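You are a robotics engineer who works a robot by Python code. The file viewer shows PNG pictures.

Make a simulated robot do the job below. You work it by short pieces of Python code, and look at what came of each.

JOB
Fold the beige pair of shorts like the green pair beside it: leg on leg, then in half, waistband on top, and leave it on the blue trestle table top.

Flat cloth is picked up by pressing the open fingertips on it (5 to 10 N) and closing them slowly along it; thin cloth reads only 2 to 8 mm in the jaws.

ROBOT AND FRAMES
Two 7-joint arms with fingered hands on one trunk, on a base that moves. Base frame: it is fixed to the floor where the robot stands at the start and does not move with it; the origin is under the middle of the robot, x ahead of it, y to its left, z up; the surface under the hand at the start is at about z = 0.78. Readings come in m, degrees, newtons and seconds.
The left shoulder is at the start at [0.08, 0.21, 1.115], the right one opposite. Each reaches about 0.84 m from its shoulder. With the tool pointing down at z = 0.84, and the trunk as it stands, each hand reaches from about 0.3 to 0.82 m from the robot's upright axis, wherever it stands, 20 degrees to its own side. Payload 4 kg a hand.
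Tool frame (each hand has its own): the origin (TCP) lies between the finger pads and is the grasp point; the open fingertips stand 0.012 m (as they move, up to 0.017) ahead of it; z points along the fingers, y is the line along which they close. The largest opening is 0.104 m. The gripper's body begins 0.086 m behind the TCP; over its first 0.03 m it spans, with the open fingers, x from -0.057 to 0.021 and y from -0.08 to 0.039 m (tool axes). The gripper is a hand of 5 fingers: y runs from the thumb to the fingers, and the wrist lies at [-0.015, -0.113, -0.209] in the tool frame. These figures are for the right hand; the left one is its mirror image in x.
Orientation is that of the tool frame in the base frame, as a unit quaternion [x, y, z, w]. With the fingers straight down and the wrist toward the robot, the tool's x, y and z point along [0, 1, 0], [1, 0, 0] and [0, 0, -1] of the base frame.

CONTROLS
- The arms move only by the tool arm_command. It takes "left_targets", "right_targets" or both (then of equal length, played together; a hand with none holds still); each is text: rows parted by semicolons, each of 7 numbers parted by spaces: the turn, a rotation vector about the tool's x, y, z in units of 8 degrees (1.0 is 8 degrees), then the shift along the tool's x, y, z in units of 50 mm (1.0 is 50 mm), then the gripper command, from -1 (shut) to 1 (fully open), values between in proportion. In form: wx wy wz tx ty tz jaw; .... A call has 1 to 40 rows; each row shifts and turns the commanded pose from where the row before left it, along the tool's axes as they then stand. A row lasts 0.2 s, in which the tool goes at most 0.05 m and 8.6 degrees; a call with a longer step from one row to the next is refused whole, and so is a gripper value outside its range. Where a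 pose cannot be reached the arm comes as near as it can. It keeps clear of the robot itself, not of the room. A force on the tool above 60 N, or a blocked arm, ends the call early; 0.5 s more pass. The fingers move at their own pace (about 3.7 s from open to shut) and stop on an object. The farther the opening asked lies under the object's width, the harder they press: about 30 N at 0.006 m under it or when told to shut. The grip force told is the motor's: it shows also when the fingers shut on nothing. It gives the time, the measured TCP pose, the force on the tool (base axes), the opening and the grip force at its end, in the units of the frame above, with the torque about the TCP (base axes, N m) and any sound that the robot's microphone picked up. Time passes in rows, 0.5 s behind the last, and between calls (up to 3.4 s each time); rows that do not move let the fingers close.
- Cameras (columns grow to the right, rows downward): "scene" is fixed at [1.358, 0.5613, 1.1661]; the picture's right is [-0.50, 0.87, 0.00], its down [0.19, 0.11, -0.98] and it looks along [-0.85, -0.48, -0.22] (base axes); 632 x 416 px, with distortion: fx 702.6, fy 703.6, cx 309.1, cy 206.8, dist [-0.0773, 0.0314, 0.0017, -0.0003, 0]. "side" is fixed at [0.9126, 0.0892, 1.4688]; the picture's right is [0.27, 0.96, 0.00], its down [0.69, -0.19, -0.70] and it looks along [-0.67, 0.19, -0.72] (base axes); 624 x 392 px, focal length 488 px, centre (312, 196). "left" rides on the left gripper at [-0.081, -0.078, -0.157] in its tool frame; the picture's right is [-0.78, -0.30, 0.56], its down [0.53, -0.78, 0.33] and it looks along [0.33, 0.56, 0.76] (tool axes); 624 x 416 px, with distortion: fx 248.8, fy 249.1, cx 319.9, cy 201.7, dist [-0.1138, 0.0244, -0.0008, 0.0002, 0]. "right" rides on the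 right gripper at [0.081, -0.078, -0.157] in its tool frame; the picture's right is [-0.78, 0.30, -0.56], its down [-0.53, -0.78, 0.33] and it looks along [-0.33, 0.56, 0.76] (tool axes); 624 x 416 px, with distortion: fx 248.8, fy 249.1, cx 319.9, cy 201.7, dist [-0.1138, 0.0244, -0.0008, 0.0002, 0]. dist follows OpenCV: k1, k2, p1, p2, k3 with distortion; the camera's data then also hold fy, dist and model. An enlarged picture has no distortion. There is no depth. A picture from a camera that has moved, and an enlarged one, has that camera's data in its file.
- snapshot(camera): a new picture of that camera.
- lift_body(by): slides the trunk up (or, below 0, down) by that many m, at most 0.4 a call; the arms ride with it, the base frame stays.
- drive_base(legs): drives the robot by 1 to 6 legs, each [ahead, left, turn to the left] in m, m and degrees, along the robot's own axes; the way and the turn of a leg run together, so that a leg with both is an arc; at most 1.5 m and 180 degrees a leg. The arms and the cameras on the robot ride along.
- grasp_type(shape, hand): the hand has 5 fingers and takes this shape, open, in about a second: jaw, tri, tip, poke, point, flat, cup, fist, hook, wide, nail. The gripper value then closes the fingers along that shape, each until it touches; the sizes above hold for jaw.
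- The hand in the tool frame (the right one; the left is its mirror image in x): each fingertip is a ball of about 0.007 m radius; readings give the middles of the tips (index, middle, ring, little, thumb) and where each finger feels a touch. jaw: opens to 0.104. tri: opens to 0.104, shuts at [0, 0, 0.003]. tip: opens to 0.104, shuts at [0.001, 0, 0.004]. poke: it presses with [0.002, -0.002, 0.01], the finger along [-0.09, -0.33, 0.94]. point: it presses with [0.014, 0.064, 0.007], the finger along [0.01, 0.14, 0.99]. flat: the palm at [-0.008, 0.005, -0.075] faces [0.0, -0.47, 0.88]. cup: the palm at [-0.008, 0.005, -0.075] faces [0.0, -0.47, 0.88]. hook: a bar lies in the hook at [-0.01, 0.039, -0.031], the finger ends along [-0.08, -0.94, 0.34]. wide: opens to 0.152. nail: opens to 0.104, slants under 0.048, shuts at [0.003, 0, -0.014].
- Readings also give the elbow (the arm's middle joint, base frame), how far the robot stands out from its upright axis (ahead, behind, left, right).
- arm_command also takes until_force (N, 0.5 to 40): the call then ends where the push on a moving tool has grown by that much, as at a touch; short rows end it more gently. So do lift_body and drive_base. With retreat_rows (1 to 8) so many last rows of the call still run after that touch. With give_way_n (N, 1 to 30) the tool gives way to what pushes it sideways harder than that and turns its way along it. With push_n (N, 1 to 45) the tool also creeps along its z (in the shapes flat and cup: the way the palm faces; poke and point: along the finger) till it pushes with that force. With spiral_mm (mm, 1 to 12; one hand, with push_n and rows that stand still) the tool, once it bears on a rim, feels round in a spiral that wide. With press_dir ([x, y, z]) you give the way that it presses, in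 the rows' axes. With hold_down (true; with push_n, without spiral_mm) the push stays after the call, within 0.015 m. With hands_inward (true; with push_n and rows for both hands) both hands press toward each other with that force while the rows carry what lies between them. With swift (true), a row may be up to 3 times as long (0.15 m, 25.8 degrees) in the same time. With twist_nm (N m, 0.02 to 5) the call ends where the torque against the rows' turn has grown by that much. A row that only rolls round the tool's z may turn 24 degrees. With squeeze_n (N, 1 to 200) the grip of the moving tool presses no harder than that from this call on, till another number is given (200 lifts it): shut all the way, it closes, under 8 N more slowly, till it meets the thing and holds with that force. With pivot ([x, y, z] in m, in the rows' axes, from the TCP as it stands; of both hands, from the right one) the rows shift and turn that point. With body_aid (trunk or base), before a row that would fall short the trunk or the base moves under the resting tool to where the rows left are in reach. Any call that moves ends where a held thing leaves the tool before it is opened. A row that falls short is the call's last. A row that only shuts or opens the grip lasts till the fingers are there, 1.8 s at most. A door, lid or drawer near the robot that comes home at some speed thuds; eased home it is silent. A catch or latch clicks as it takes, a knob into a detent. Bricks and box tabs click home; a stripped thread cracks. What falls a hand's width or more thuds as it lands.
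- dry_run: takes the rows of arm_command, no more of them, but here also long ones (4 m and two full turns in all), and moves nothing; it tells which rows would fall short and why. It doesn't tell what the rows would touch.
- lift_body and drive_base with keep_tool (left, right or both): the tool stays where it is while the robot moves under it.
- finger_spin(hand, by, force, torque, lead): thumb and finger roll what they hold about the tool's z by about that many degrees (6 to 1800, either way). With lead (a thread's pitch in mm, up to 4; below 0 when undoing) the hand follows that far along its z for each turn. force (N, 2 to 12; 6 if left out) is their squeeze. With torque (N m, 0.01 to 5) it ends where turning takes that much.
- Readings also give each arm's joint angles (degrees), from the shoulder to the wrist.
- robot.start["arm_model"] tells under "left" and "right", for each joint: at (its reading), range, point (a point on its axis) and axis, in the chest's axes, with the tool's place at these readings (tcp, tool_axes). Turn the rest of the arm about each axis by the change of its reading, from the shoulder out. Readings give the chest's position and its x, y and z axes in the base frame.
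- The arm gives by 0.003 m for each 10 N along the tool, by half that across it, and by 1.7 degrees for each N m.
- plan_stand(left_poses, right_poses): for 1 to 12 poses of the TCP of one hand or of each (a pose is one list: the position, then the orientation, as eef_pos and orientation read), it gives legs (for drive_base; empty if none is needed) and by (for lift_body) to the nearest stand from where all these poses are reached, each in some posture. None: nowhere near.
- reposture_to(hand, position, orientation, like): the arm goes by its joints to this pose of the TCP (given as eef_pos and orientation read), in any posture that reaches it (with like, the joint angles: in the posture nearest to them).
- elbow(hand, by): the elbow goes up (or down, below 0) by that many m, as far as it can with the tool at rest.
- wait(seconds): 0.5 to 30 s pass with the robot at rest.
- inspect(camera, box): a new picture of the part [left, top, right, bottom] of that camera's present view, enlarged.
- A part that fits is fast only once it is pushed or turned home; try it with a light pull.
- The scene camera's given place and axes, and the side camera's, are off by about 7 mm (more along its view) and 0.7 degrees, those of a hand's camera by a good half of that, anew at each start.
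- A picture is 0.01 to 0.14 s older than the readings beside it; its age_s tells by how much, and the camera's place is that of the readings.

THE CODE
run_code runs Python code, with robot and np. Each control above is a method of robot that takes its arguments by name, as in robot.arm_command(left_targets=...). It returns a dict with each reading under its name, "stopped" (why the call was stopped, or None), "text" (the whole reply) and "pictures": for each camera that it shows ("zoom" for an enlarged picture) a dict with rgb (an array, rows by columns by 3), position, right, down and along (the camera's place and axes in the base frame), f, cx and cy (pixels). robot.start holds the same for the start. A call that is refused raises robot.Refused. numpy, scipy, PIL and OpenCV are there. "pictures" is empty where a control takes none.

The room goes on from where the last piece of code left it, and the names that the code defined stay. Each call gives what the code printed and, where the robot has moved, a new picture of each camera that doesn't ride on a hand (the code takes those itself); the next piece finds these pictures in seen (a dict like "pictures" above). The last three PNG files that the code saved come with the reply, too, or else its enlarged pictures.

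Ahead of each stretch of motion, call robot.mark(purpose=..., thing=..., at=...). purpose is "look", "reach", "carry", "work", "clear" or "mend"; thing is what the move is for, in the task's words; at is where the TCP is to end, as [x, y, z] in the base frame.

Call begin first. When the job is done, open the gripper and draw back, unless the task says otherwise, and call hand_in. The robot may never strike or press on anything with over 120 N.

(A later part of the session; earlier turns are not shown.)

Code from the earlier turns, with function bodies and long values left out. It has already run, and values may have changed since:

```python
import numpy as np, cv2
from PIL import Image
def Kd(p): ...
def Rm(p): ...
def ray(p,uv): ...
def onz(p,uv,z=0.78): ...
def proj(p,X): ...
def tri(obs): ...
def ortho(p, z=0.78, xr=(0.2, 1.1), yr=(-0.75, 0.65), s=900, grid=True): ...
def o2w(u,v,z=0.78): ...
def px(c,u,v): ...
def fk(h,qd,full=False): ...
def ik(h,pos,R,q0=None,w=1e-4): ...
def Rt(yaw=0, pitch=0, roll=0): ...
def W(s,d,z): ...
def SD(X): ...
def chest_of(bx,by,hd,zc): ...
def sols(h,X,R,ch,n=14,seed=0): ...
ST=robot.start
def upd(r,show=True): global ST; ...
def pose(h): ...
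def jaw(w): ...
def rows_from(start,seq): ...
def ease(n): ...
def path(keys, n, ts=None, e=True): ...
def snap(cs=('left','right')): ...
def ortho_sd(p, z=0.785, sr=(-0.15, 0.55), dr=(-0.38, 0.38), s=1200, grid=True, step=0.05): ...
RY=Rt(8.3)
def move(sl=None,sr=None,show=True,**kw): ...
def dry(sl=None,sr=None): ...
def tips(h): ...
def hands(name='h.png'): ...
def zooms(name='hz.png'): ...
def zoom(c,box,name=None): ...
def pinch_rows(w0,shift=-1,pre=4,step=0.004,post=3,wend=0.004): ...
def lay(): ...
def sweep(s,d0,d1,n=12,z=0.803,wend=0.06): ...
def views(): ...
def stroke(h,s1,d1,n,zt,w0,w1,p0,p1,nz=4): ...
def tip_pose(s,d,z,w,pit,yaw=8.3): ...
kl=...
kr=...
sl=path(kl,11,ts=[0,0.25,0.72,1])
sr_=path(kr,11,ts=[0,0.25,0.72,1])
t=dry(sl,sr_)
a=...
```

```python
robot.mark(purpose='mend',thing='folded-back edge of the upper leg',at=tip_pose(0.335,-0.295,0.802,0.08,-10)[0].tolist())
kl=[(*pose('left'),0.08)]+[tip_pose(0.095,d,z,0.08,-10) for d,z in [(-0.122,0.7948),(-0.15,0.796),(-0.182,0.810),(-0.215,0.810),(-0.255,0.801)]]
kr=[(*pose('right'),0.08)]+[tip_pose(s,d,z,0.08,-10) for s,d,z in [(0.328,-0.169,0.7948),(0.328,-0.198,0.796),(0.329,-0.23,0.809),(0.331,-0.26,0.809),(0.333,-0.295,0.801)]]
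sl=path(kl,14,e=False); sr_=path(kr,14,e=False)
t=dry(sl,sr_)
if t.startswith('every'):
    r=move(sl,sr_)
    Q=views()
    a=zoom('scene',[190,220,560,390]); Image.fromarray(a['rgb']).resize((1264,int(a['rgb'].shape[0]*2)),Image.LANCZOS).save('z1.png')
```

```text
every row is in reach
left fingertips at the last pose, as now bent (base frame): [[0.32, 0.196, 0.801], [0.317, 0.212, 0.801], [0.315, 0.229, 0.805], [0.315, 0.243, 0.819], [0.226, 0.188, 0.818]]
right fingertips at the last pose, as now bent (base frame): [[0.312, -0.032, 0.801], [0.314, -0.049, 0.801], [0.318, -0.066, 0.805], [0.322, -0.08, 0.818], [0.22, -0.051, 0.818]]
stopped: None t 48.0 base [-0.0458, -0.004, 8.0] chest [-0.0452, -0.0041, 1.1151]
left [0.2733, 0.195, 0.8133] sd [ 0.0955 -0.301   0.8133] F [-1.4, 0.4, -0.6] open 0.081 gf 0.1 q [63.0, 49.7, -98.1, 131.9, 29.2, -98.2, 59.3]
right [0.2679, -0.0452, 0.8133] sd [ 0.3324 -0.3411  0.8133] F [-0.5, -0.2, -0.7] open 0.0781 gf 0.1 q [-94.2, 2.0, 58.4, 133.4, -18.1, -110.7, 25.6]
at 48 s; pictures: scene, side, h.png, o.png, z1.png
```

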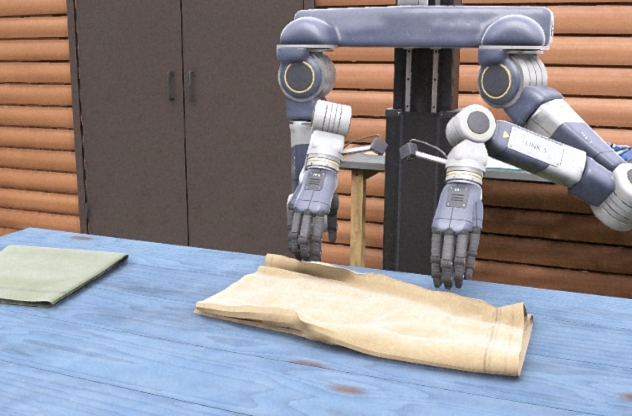

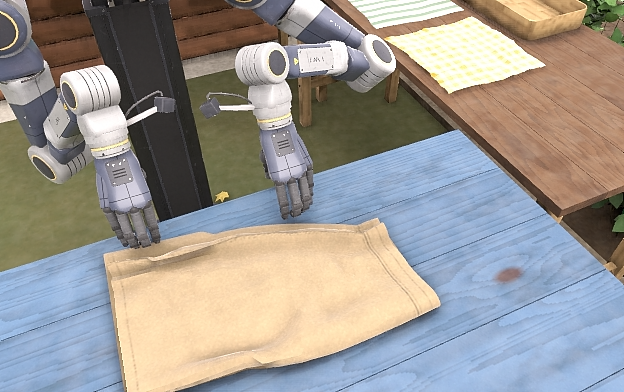

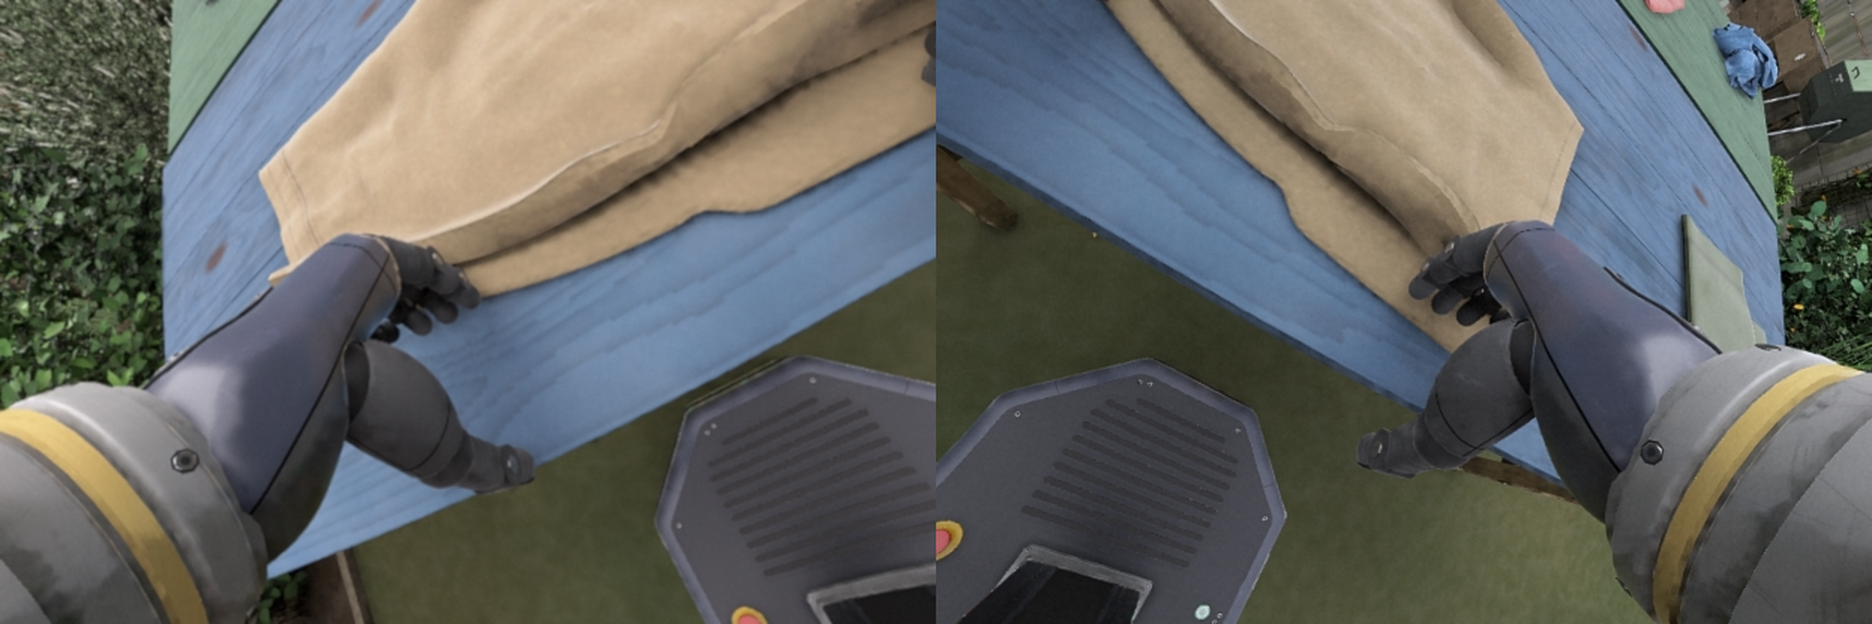

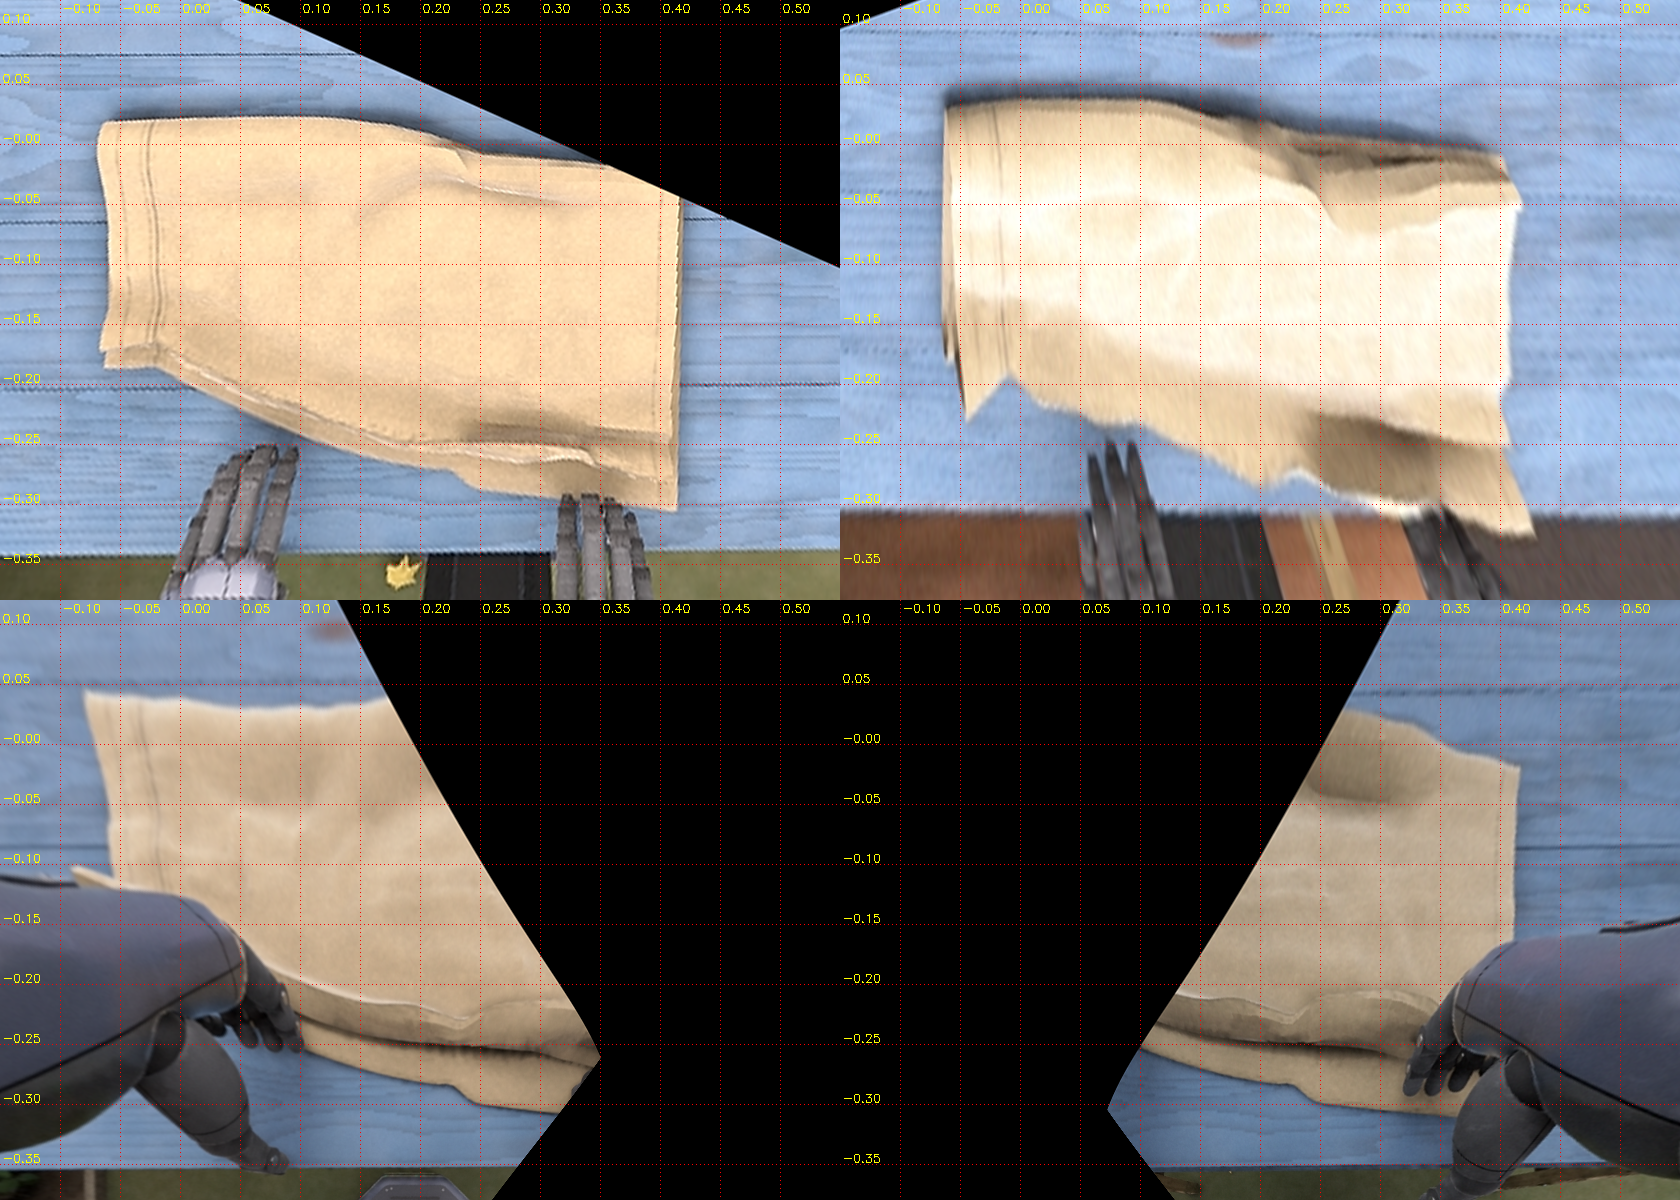

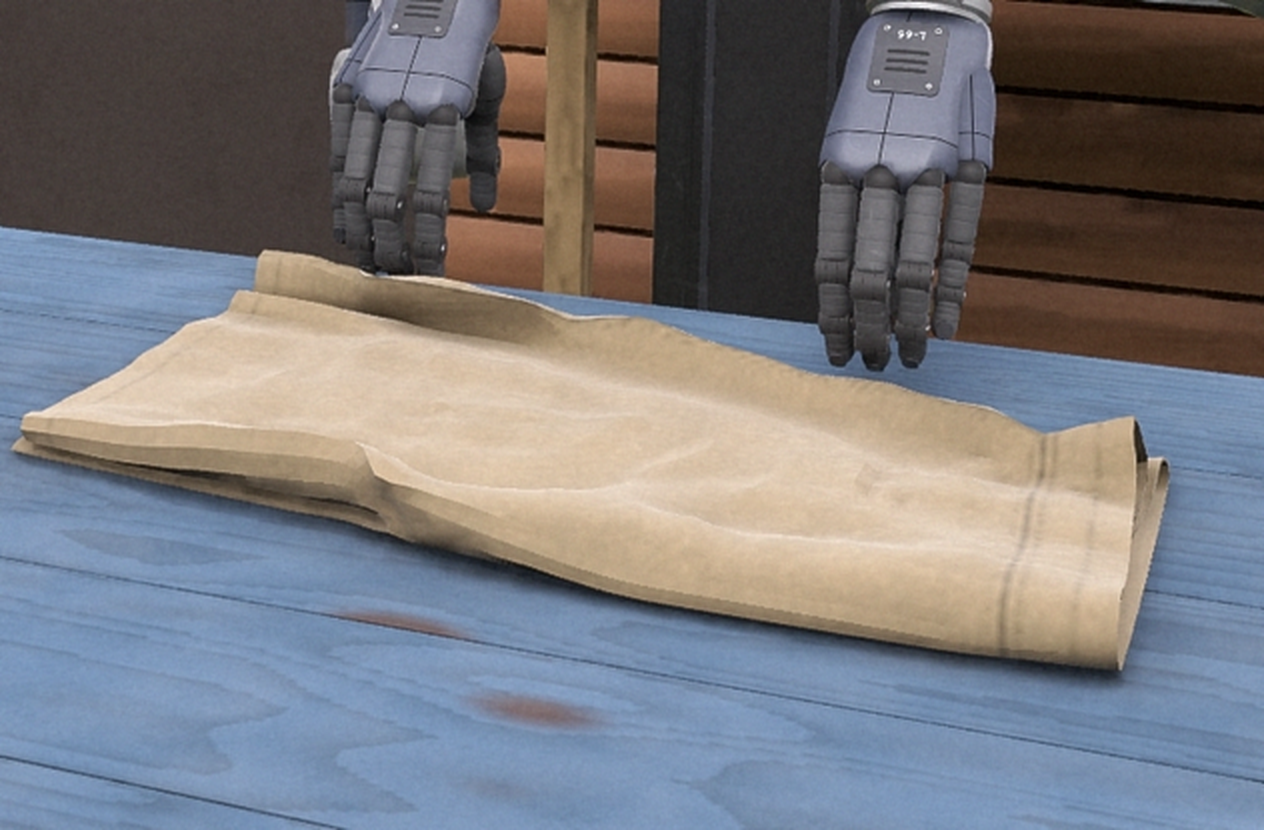

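```python
robot.mark(purpose='mend',thing='standing outer edge of the upper leg',at=W(0.305,-0.245,0.805).tolist())
WE=0.05
kl=[(*pose('left'),0.08),(W(0.085,-0.275,0.845),Rt(8.3,-6),0.068),(W(0.055,-0.203,0.845),RY,0.055),(W(0.05,-0.194,0.804),RY,WE)]
kr=[(*pose('right'),0.08),(W(0.328,-0.318,0.846),Rt(8.3,-4),0.068),(W(0.308,-0.25,0.846),RY,0.055),(W(0.305,-0.243,0.804),RY,WE)]
sl=path(kl,10,ts=[0,0.27,0.68,1]); sr_=path(kr,10,ts=[0,0.27,0.68,1])
t=dry(sl,sr_)
if t.startswith('every'):
    r=move(sl,sr_)
    print(tips('left'),tips('right'))
    zooms()
    a=zoom('scene',[190,220,560,390]); Image.fromarray(a['rgb']).resize((1264,int(a['rgb'].shape[0]*2)),Image.LANCZOS).save('z1.png')
```

```text
every row is in reach
left fingertips at the last pose, as now bent (base frame): [[0.42, 0.256, 0.8], [0.418, 0.273, 0.8], [0.415, 0.29, 0.804], [0.412, 0.303, 0.818], [0.326, 0.248, 0.801]]
right fingertips at the last pose, as now bent (base frame): [[0.406, 0.009, 0.799], [0.409, -0.007, 0.799], [0.412, -0.024, 0.804], [0.413, -0.038, 0.818], [0.313, -0.01, 0.8]]
stopped: None t 50.5 base [-0.0458, -0.004, 8.0] chest [-0.0448, -0.0037, 1.1157]
left [0.3726, 0.2555, 0.8044] sd [ 0.05   -0.1941  0.8044] F [0.0, 0.4, -0.9] open 0.05 gf 0.1 q [67.7, 51.2, -94.0, 118.0, 26.2, -78.3, 46.6]
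right [0.3611, -0.0036, 0.8035] sd [ 0.3047 -0.2428  0.8035] F [-0.3, 2.2, -0.4] open 0.05 gf 0.0 q [-81.1, 13.2, 52.5, 118.8, -25.7, -91.1, 16.8]
[[ 0.0569 -0.1623  0.8007]
 [ 0.0386 -0.1619  0.8006]
 [ 0.022  -0.1615  0.8049]
 [ 0.0081 -0.1602  0.8168]
 [ 0.0496 -0.2269  0.8011]] [[ 0.2981 -0.21    0.7989]
 [ 0.3161 -0.2102  0.7995]
 [ 0.3318 -0.2096  0.8039]
 [ 0.348  -0.2077  0.8156]
 [ 0.3049 -0.2743  0.8   ]]
at 50 s; pictures: scene, side, hz.png, z1.png
```

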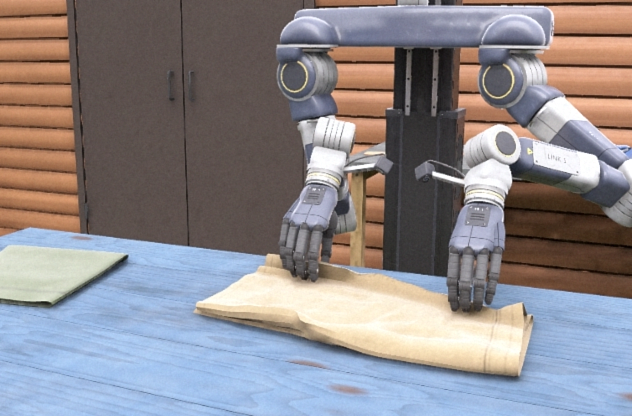

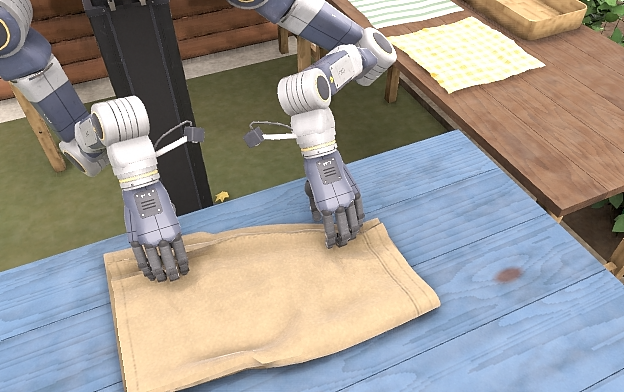

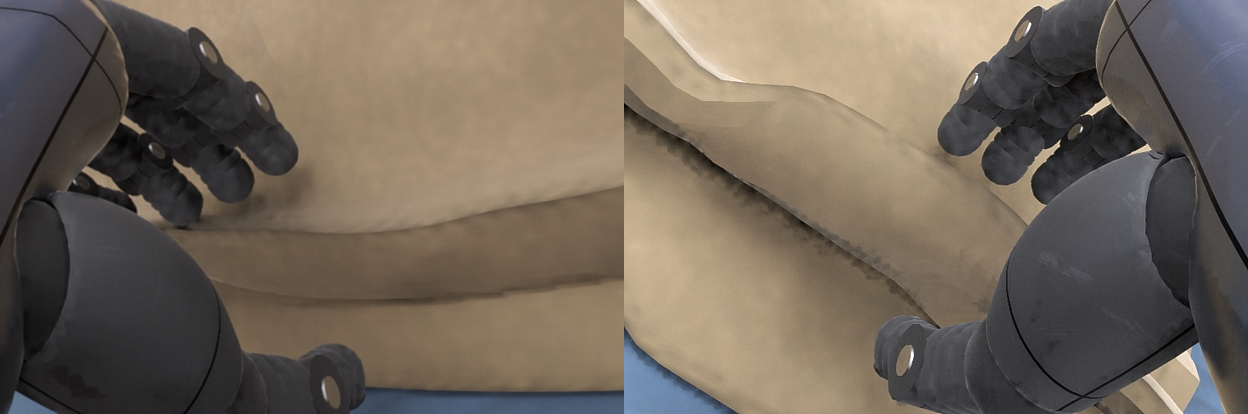

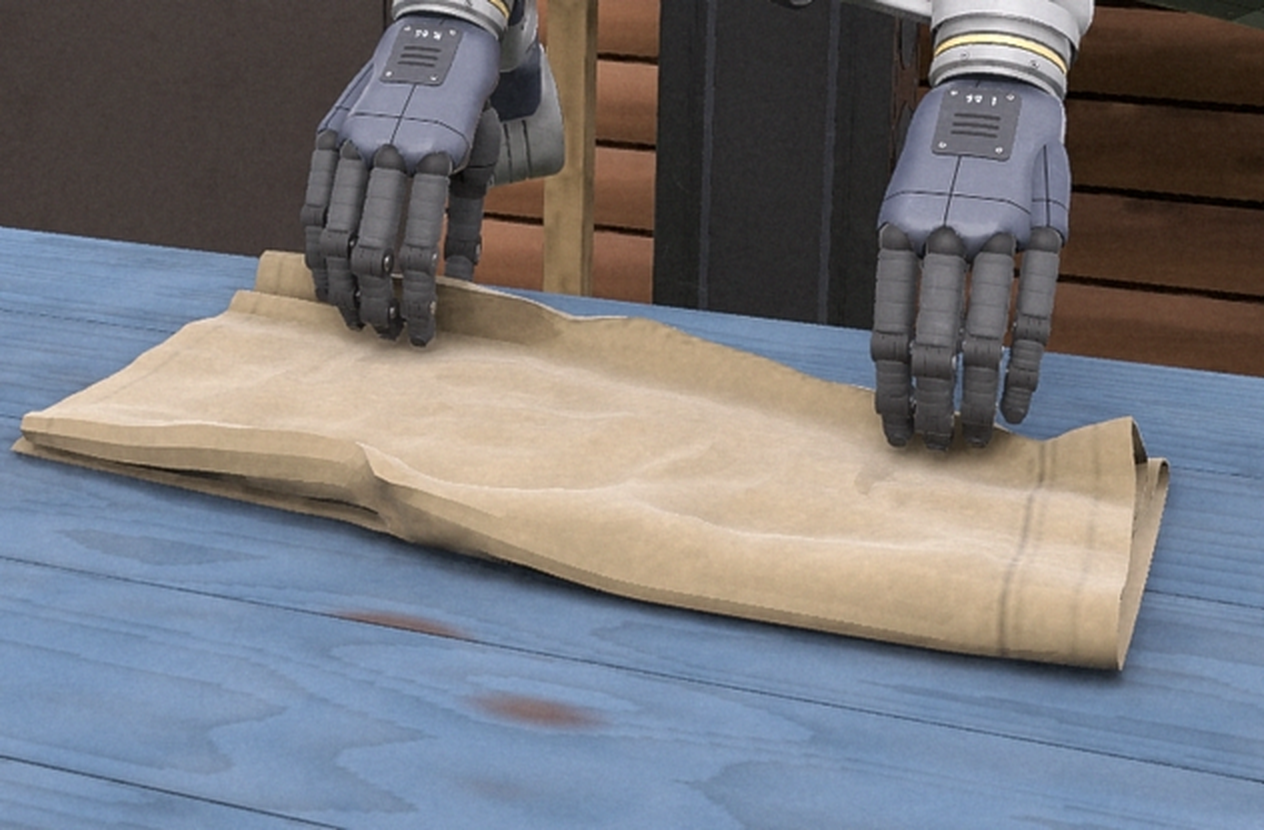

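```python
robot.mark(purpose='mend',thing='standing outer edge of the upper leg',at=W(0.305,-0.256,0.806).tolist())
def closing(h,tgt,w0,w1,n,hold=2):
    p,R=pose(h); out=[(p+(tgt-p)*i/n,RY,w0+(w1-w0)*i/n) for i in range(1,n+1)]
    return out+[out[-1]]*hold
sl=closing('left',W(0.05,-0.197,0.802),0.05,0.001,9); sr_=closing('right',W(0.305,-0.256,0.806),0.05,0.001,9)
r=move(sl,sr_,squeeze_n=8)
zooms()
a=zoom('scene',[190,220,560,390]); Image.fromarray(a['rgb']).resize((1264,int(a['rgb'].shape[0]*2)),Image.LANCZOS).save('z1.png')
```

```text
stopped: None t 53.2 base [-0.0458, -0.004, 8.0] chest [-0.0449, -0.0037, 1.1157]
left [0.3702, 0.2559, 0.8017] sd [ 0.0493 -0.1964  0.8017] F [0.4, -0.7, 0.1] open 0.0 gf 0.0 q [68.5, 50.8, -94.9, 118.2, 25.7, -77.9, 46.5]
right [0.3475, -0.0058, 0.8067] sd [ 0.305  -0.2566  0.8067] F [0.4, 1.2, -2.5] open 0.0 gf 3.5 q [-83.1, 10.7, 51.8, 121.3, -25.5, -93.1, 19.4]
at 54 s; pictures: scene, side, hz.png, z1.png
```

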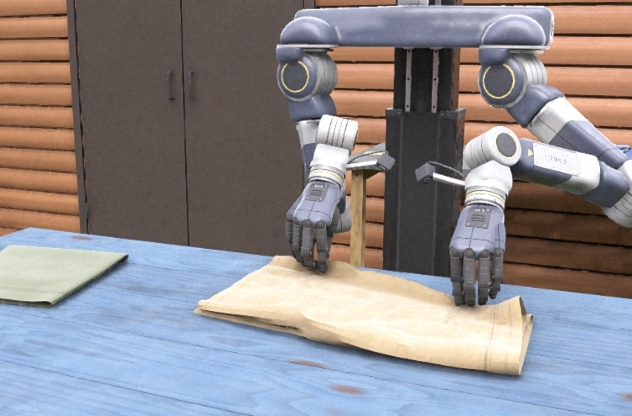

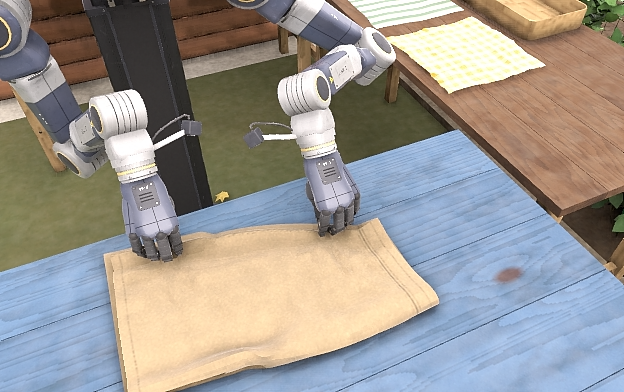

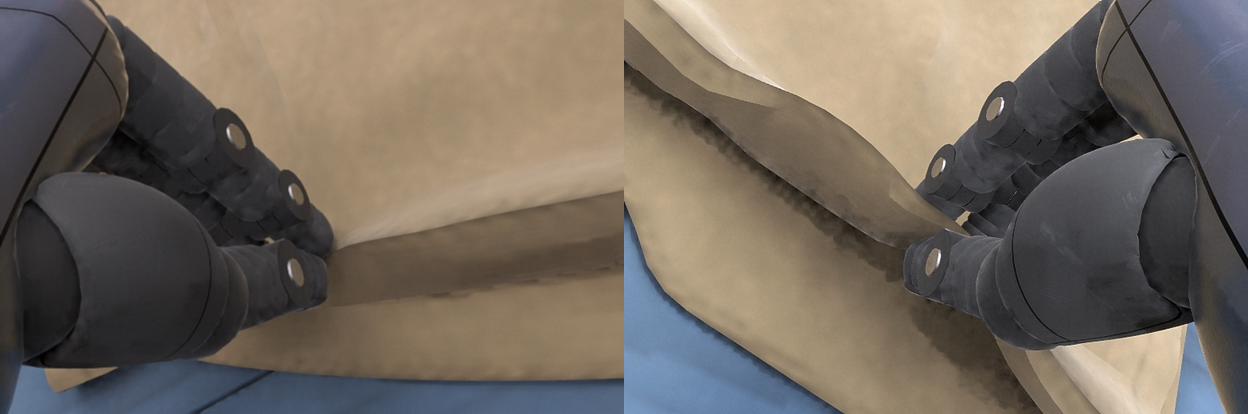

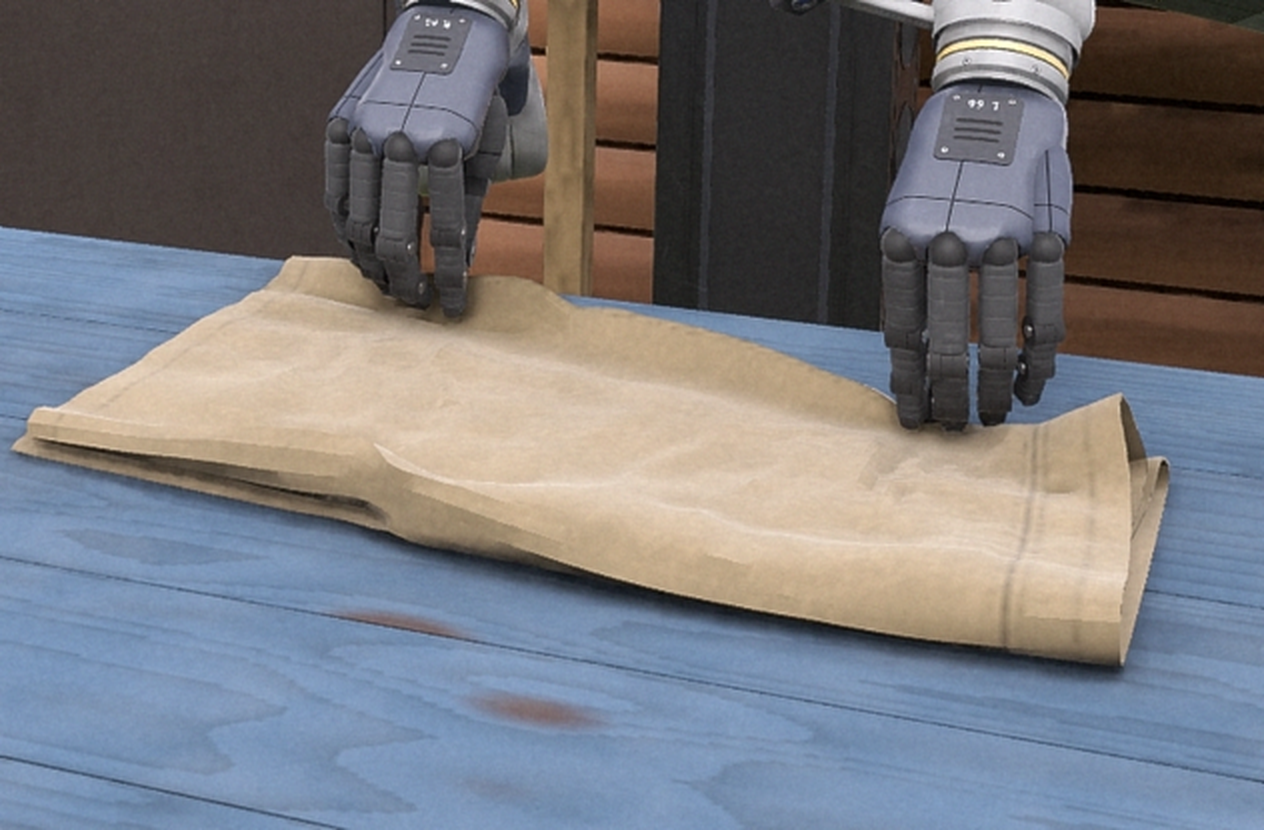

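```python
robot.mark(purpose='mend',thing='standing outer edge of the upper leg',at=W(0.307,-0.275,0.803).tolist())
RP3=Rt(8.3,24)
sl=[(*pose('left'),0)]*2+path([(*pose('left'),0),(W(0.047,-0.219,0.803),RP3,0)],7)
sr_=[(*pose('right'),0)]*2+path([(*pose('right'),0),(W(0.307,-0.274,0.803),RP3,0)],7)
t=dry(sl,sr_)
if t.startswith('every'):
    r=move(sl,sr_,squeeze_n=6)
    Q=views()
    a=zoom('scene',[190,220,560,390]); Image.fromarray(a['rgb']).resize((1264,int(a['rgb'].shape[0]*2)),Image.LANCZOS).save('z1.png')
```

```text
every row is in reach
left fingertips at the last pose, as now bent (base frame): [[0.353, 0.247, 0.8], [0.349, 0.265, 0.8], [0.344, 0.281, 0.802], [0.338, 0.295, 0.815], [0.345, 0.253, 0.797]]
right fingertips at the last pose, as now bent (base frame): [[0.335, -0.002, 0.8], [0.337, -0.02, 0.8], [0.335, -0.038, 0.801], [0.333, -0.053, 0.814], [0.324, -0.011, 0.795]]
stopped: None t 55.8 base [-0.0458, -0.004, 8.0] chest [-0.0455, -0.0041, 1.1151]
left [0.3475, 0.2538, 0.8035] sd [ 0.0481 -0.2191  0.8035] F [1.1, 1.1, 0.3] open 0.0 gf 6.3 q [96.6, 48.3, -130.4, 127.8, -17.3, -54.1, 64.0]
right [0.3304, -0.0099, 0.8029] sd [ 0.3065 -0.2741  0.8029] F [1.0, 1.0, -0.2] open 0.0 gf 5.9 q [-89.9, -20.6, 28.7, 125.6, -44.4, -78.1, 63.3]
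at 60 s; pictures: scene, side, h.png, o.png, z1.png
```

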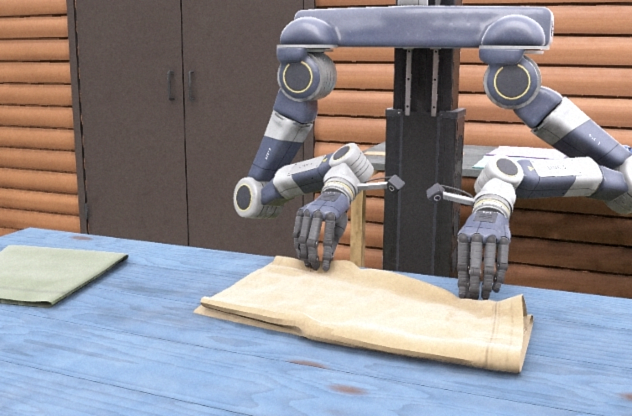

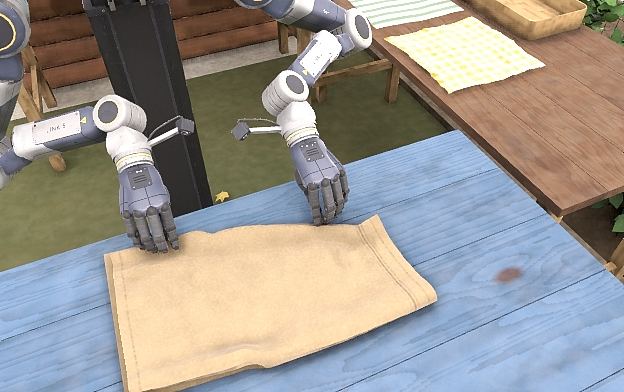

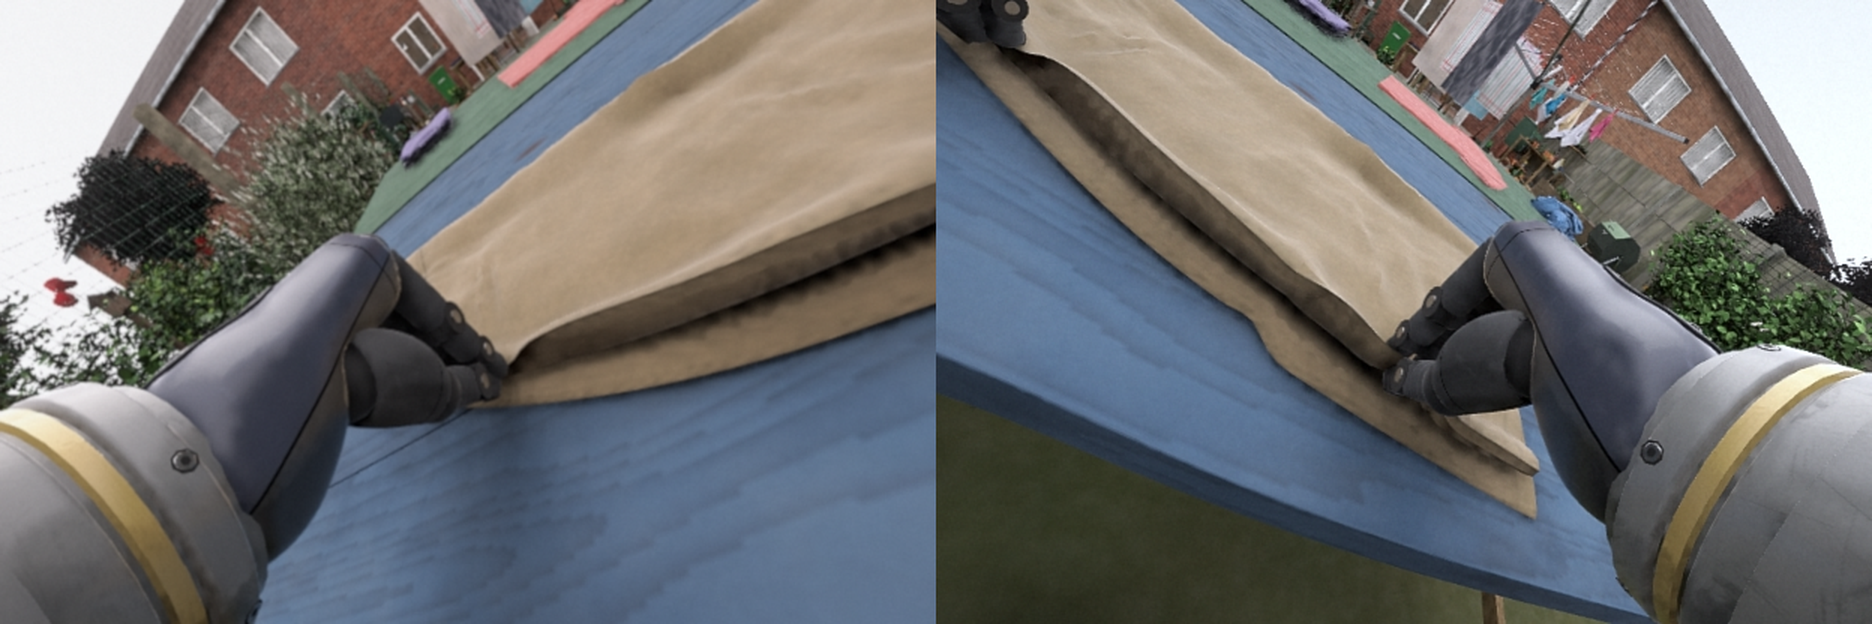

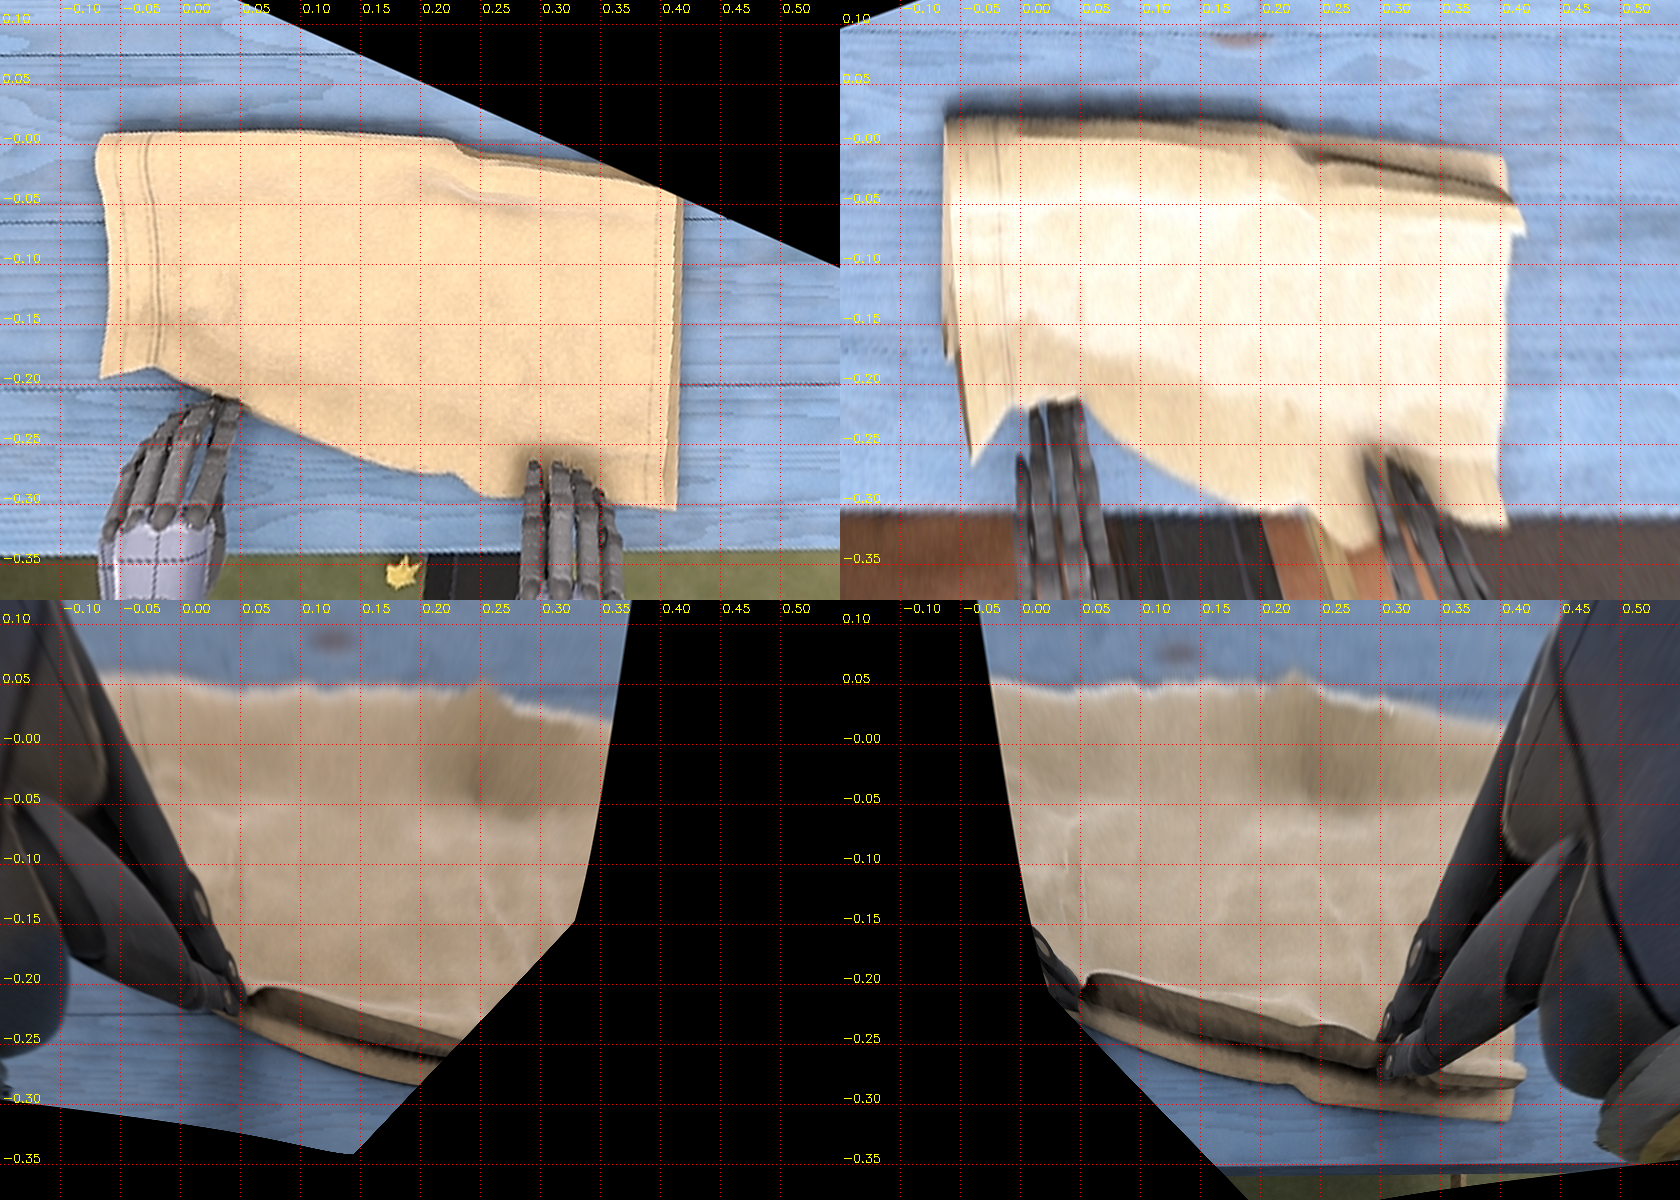

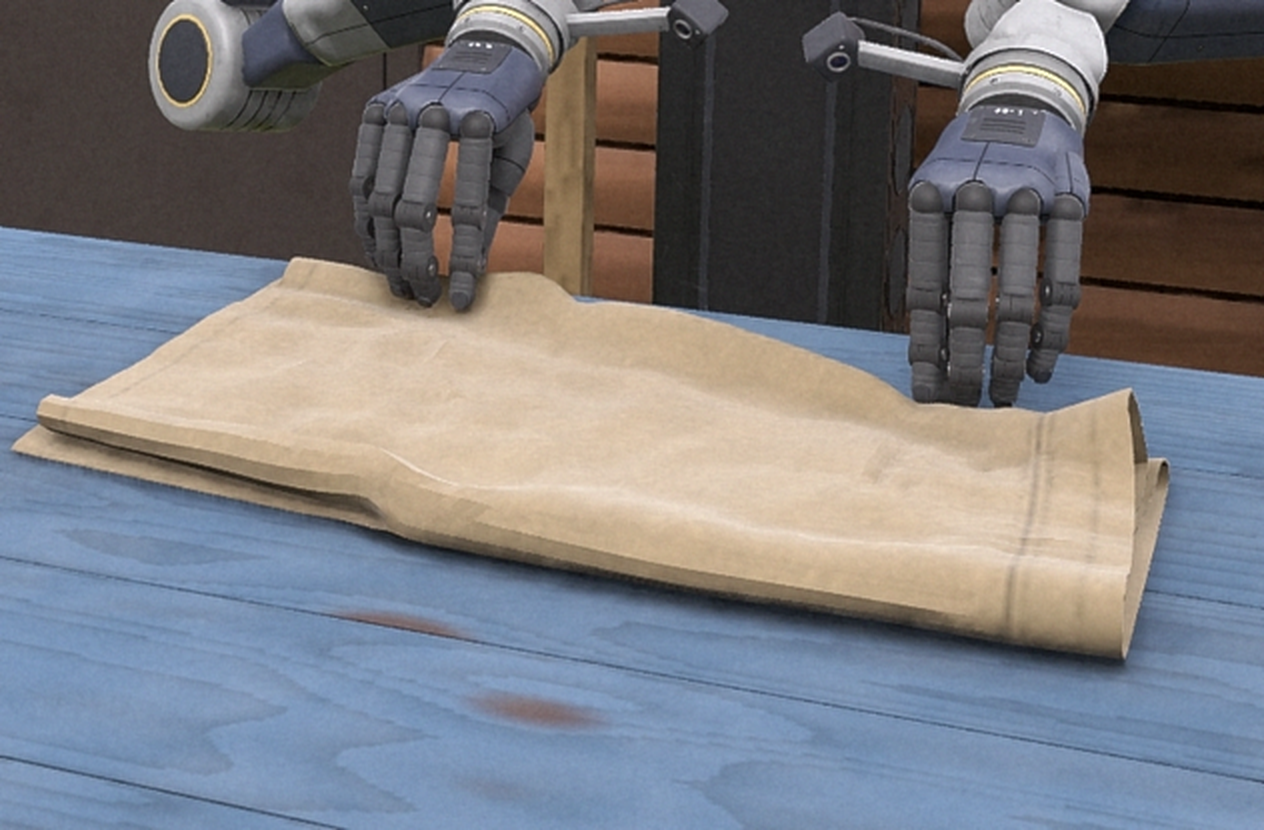

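```python
robot.mark(purpose='clear',thing='upper leg of the beige shorts',at=W(0.22,-0.22,0.90).tolist())
def rel(h):
    p,R=pose(h); t0=SD(p+R@np.array([0,0.007,0.004]))
    return [tip_pose(t0[0],t0[1]-dd,t0[2]+dz,w,pit) for dd,dz,w,pit in [(0,0,0.012,20),(0.002,-0.001,0.016,15),(0.005,-0.002,0.02,10),(0.009,-0.002,0.025,6),(0.013,0.002,0.03,4)]]
al=rel('left'); ar=rel('right')
sl=al+path([al[-1],(W(0.03,-0.262,0.84),Rt(8.3,2),0.045),(W(-0.20,-0.27,0.93),Rt(0,0),0.07)],12,ts=[0,0.22,1])
sr_=ar+path([ar[-1],(W(0.30,-0.305,0.842),Rt(14,2),0.045),(W(0.20,-0.21,0.90),Rt(68.3,0),0.064)],12,ts=[0,0.22,1])
t=dry(sl,sr_)
if t.startswith('every'):
    r=move(sl,sr_)
    print(ST['left_elbow'],ST['right_elbow'])
    Q=views()
    a=zoom('scene',[190,220,560,390]); Image.fromarray(a['rgb']).resize((1264,int(a['rgb'].shape[0]*2)),Image.LANCZOS).save('z1.png')
```

```text
every row is in reach
left fingertips at the last pose, as now bent (base frame): [[0.261, 0.486, 0.926], [0.261, 0.503, 0.924], [0.261, 0.52, 0.928], [0.263, 0.534, 0.941], [0.256, 0.494, 0.925]]
right fingertips at the last pose, as now bent (base frame): [[0.373, 0.111, 0.895], [0.391, 0.105, 0.895], [0.404, 0.095, 0.898], [0.419, 0.091, 0.911], [0.375, 0.097, 0.894]]
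stopped: None t 65.8 base [-0.0458, -0.004, 8.0] chest [-0.045, -0.0026, 1.1149]
left [0.2614, 0.4919, 0.9286] sd [-0.2    -0.27    0.9286] F [-0.7, -0.6, 1.6] open 0.0696 gf 0.1 q [105.9, 74.5, -72.3, 106.8, 86.6, -74.7, -11.1]
right [0.378, 0.1053, 0.8992] sd [ 0.1994 -0.2104  0.8992] F [-0.5, -0.5, -2.2] open 0.0614 gf 0.1 q [-54.1, 44.3, 36.8, 102.1, -1.8, -110.2, -42.4]
[-0.13, 0.469, 1.029] [0.144, -0.021, 0.889]
at 66 s; pictures: scene, side, h.png, o.png, z1.png
```

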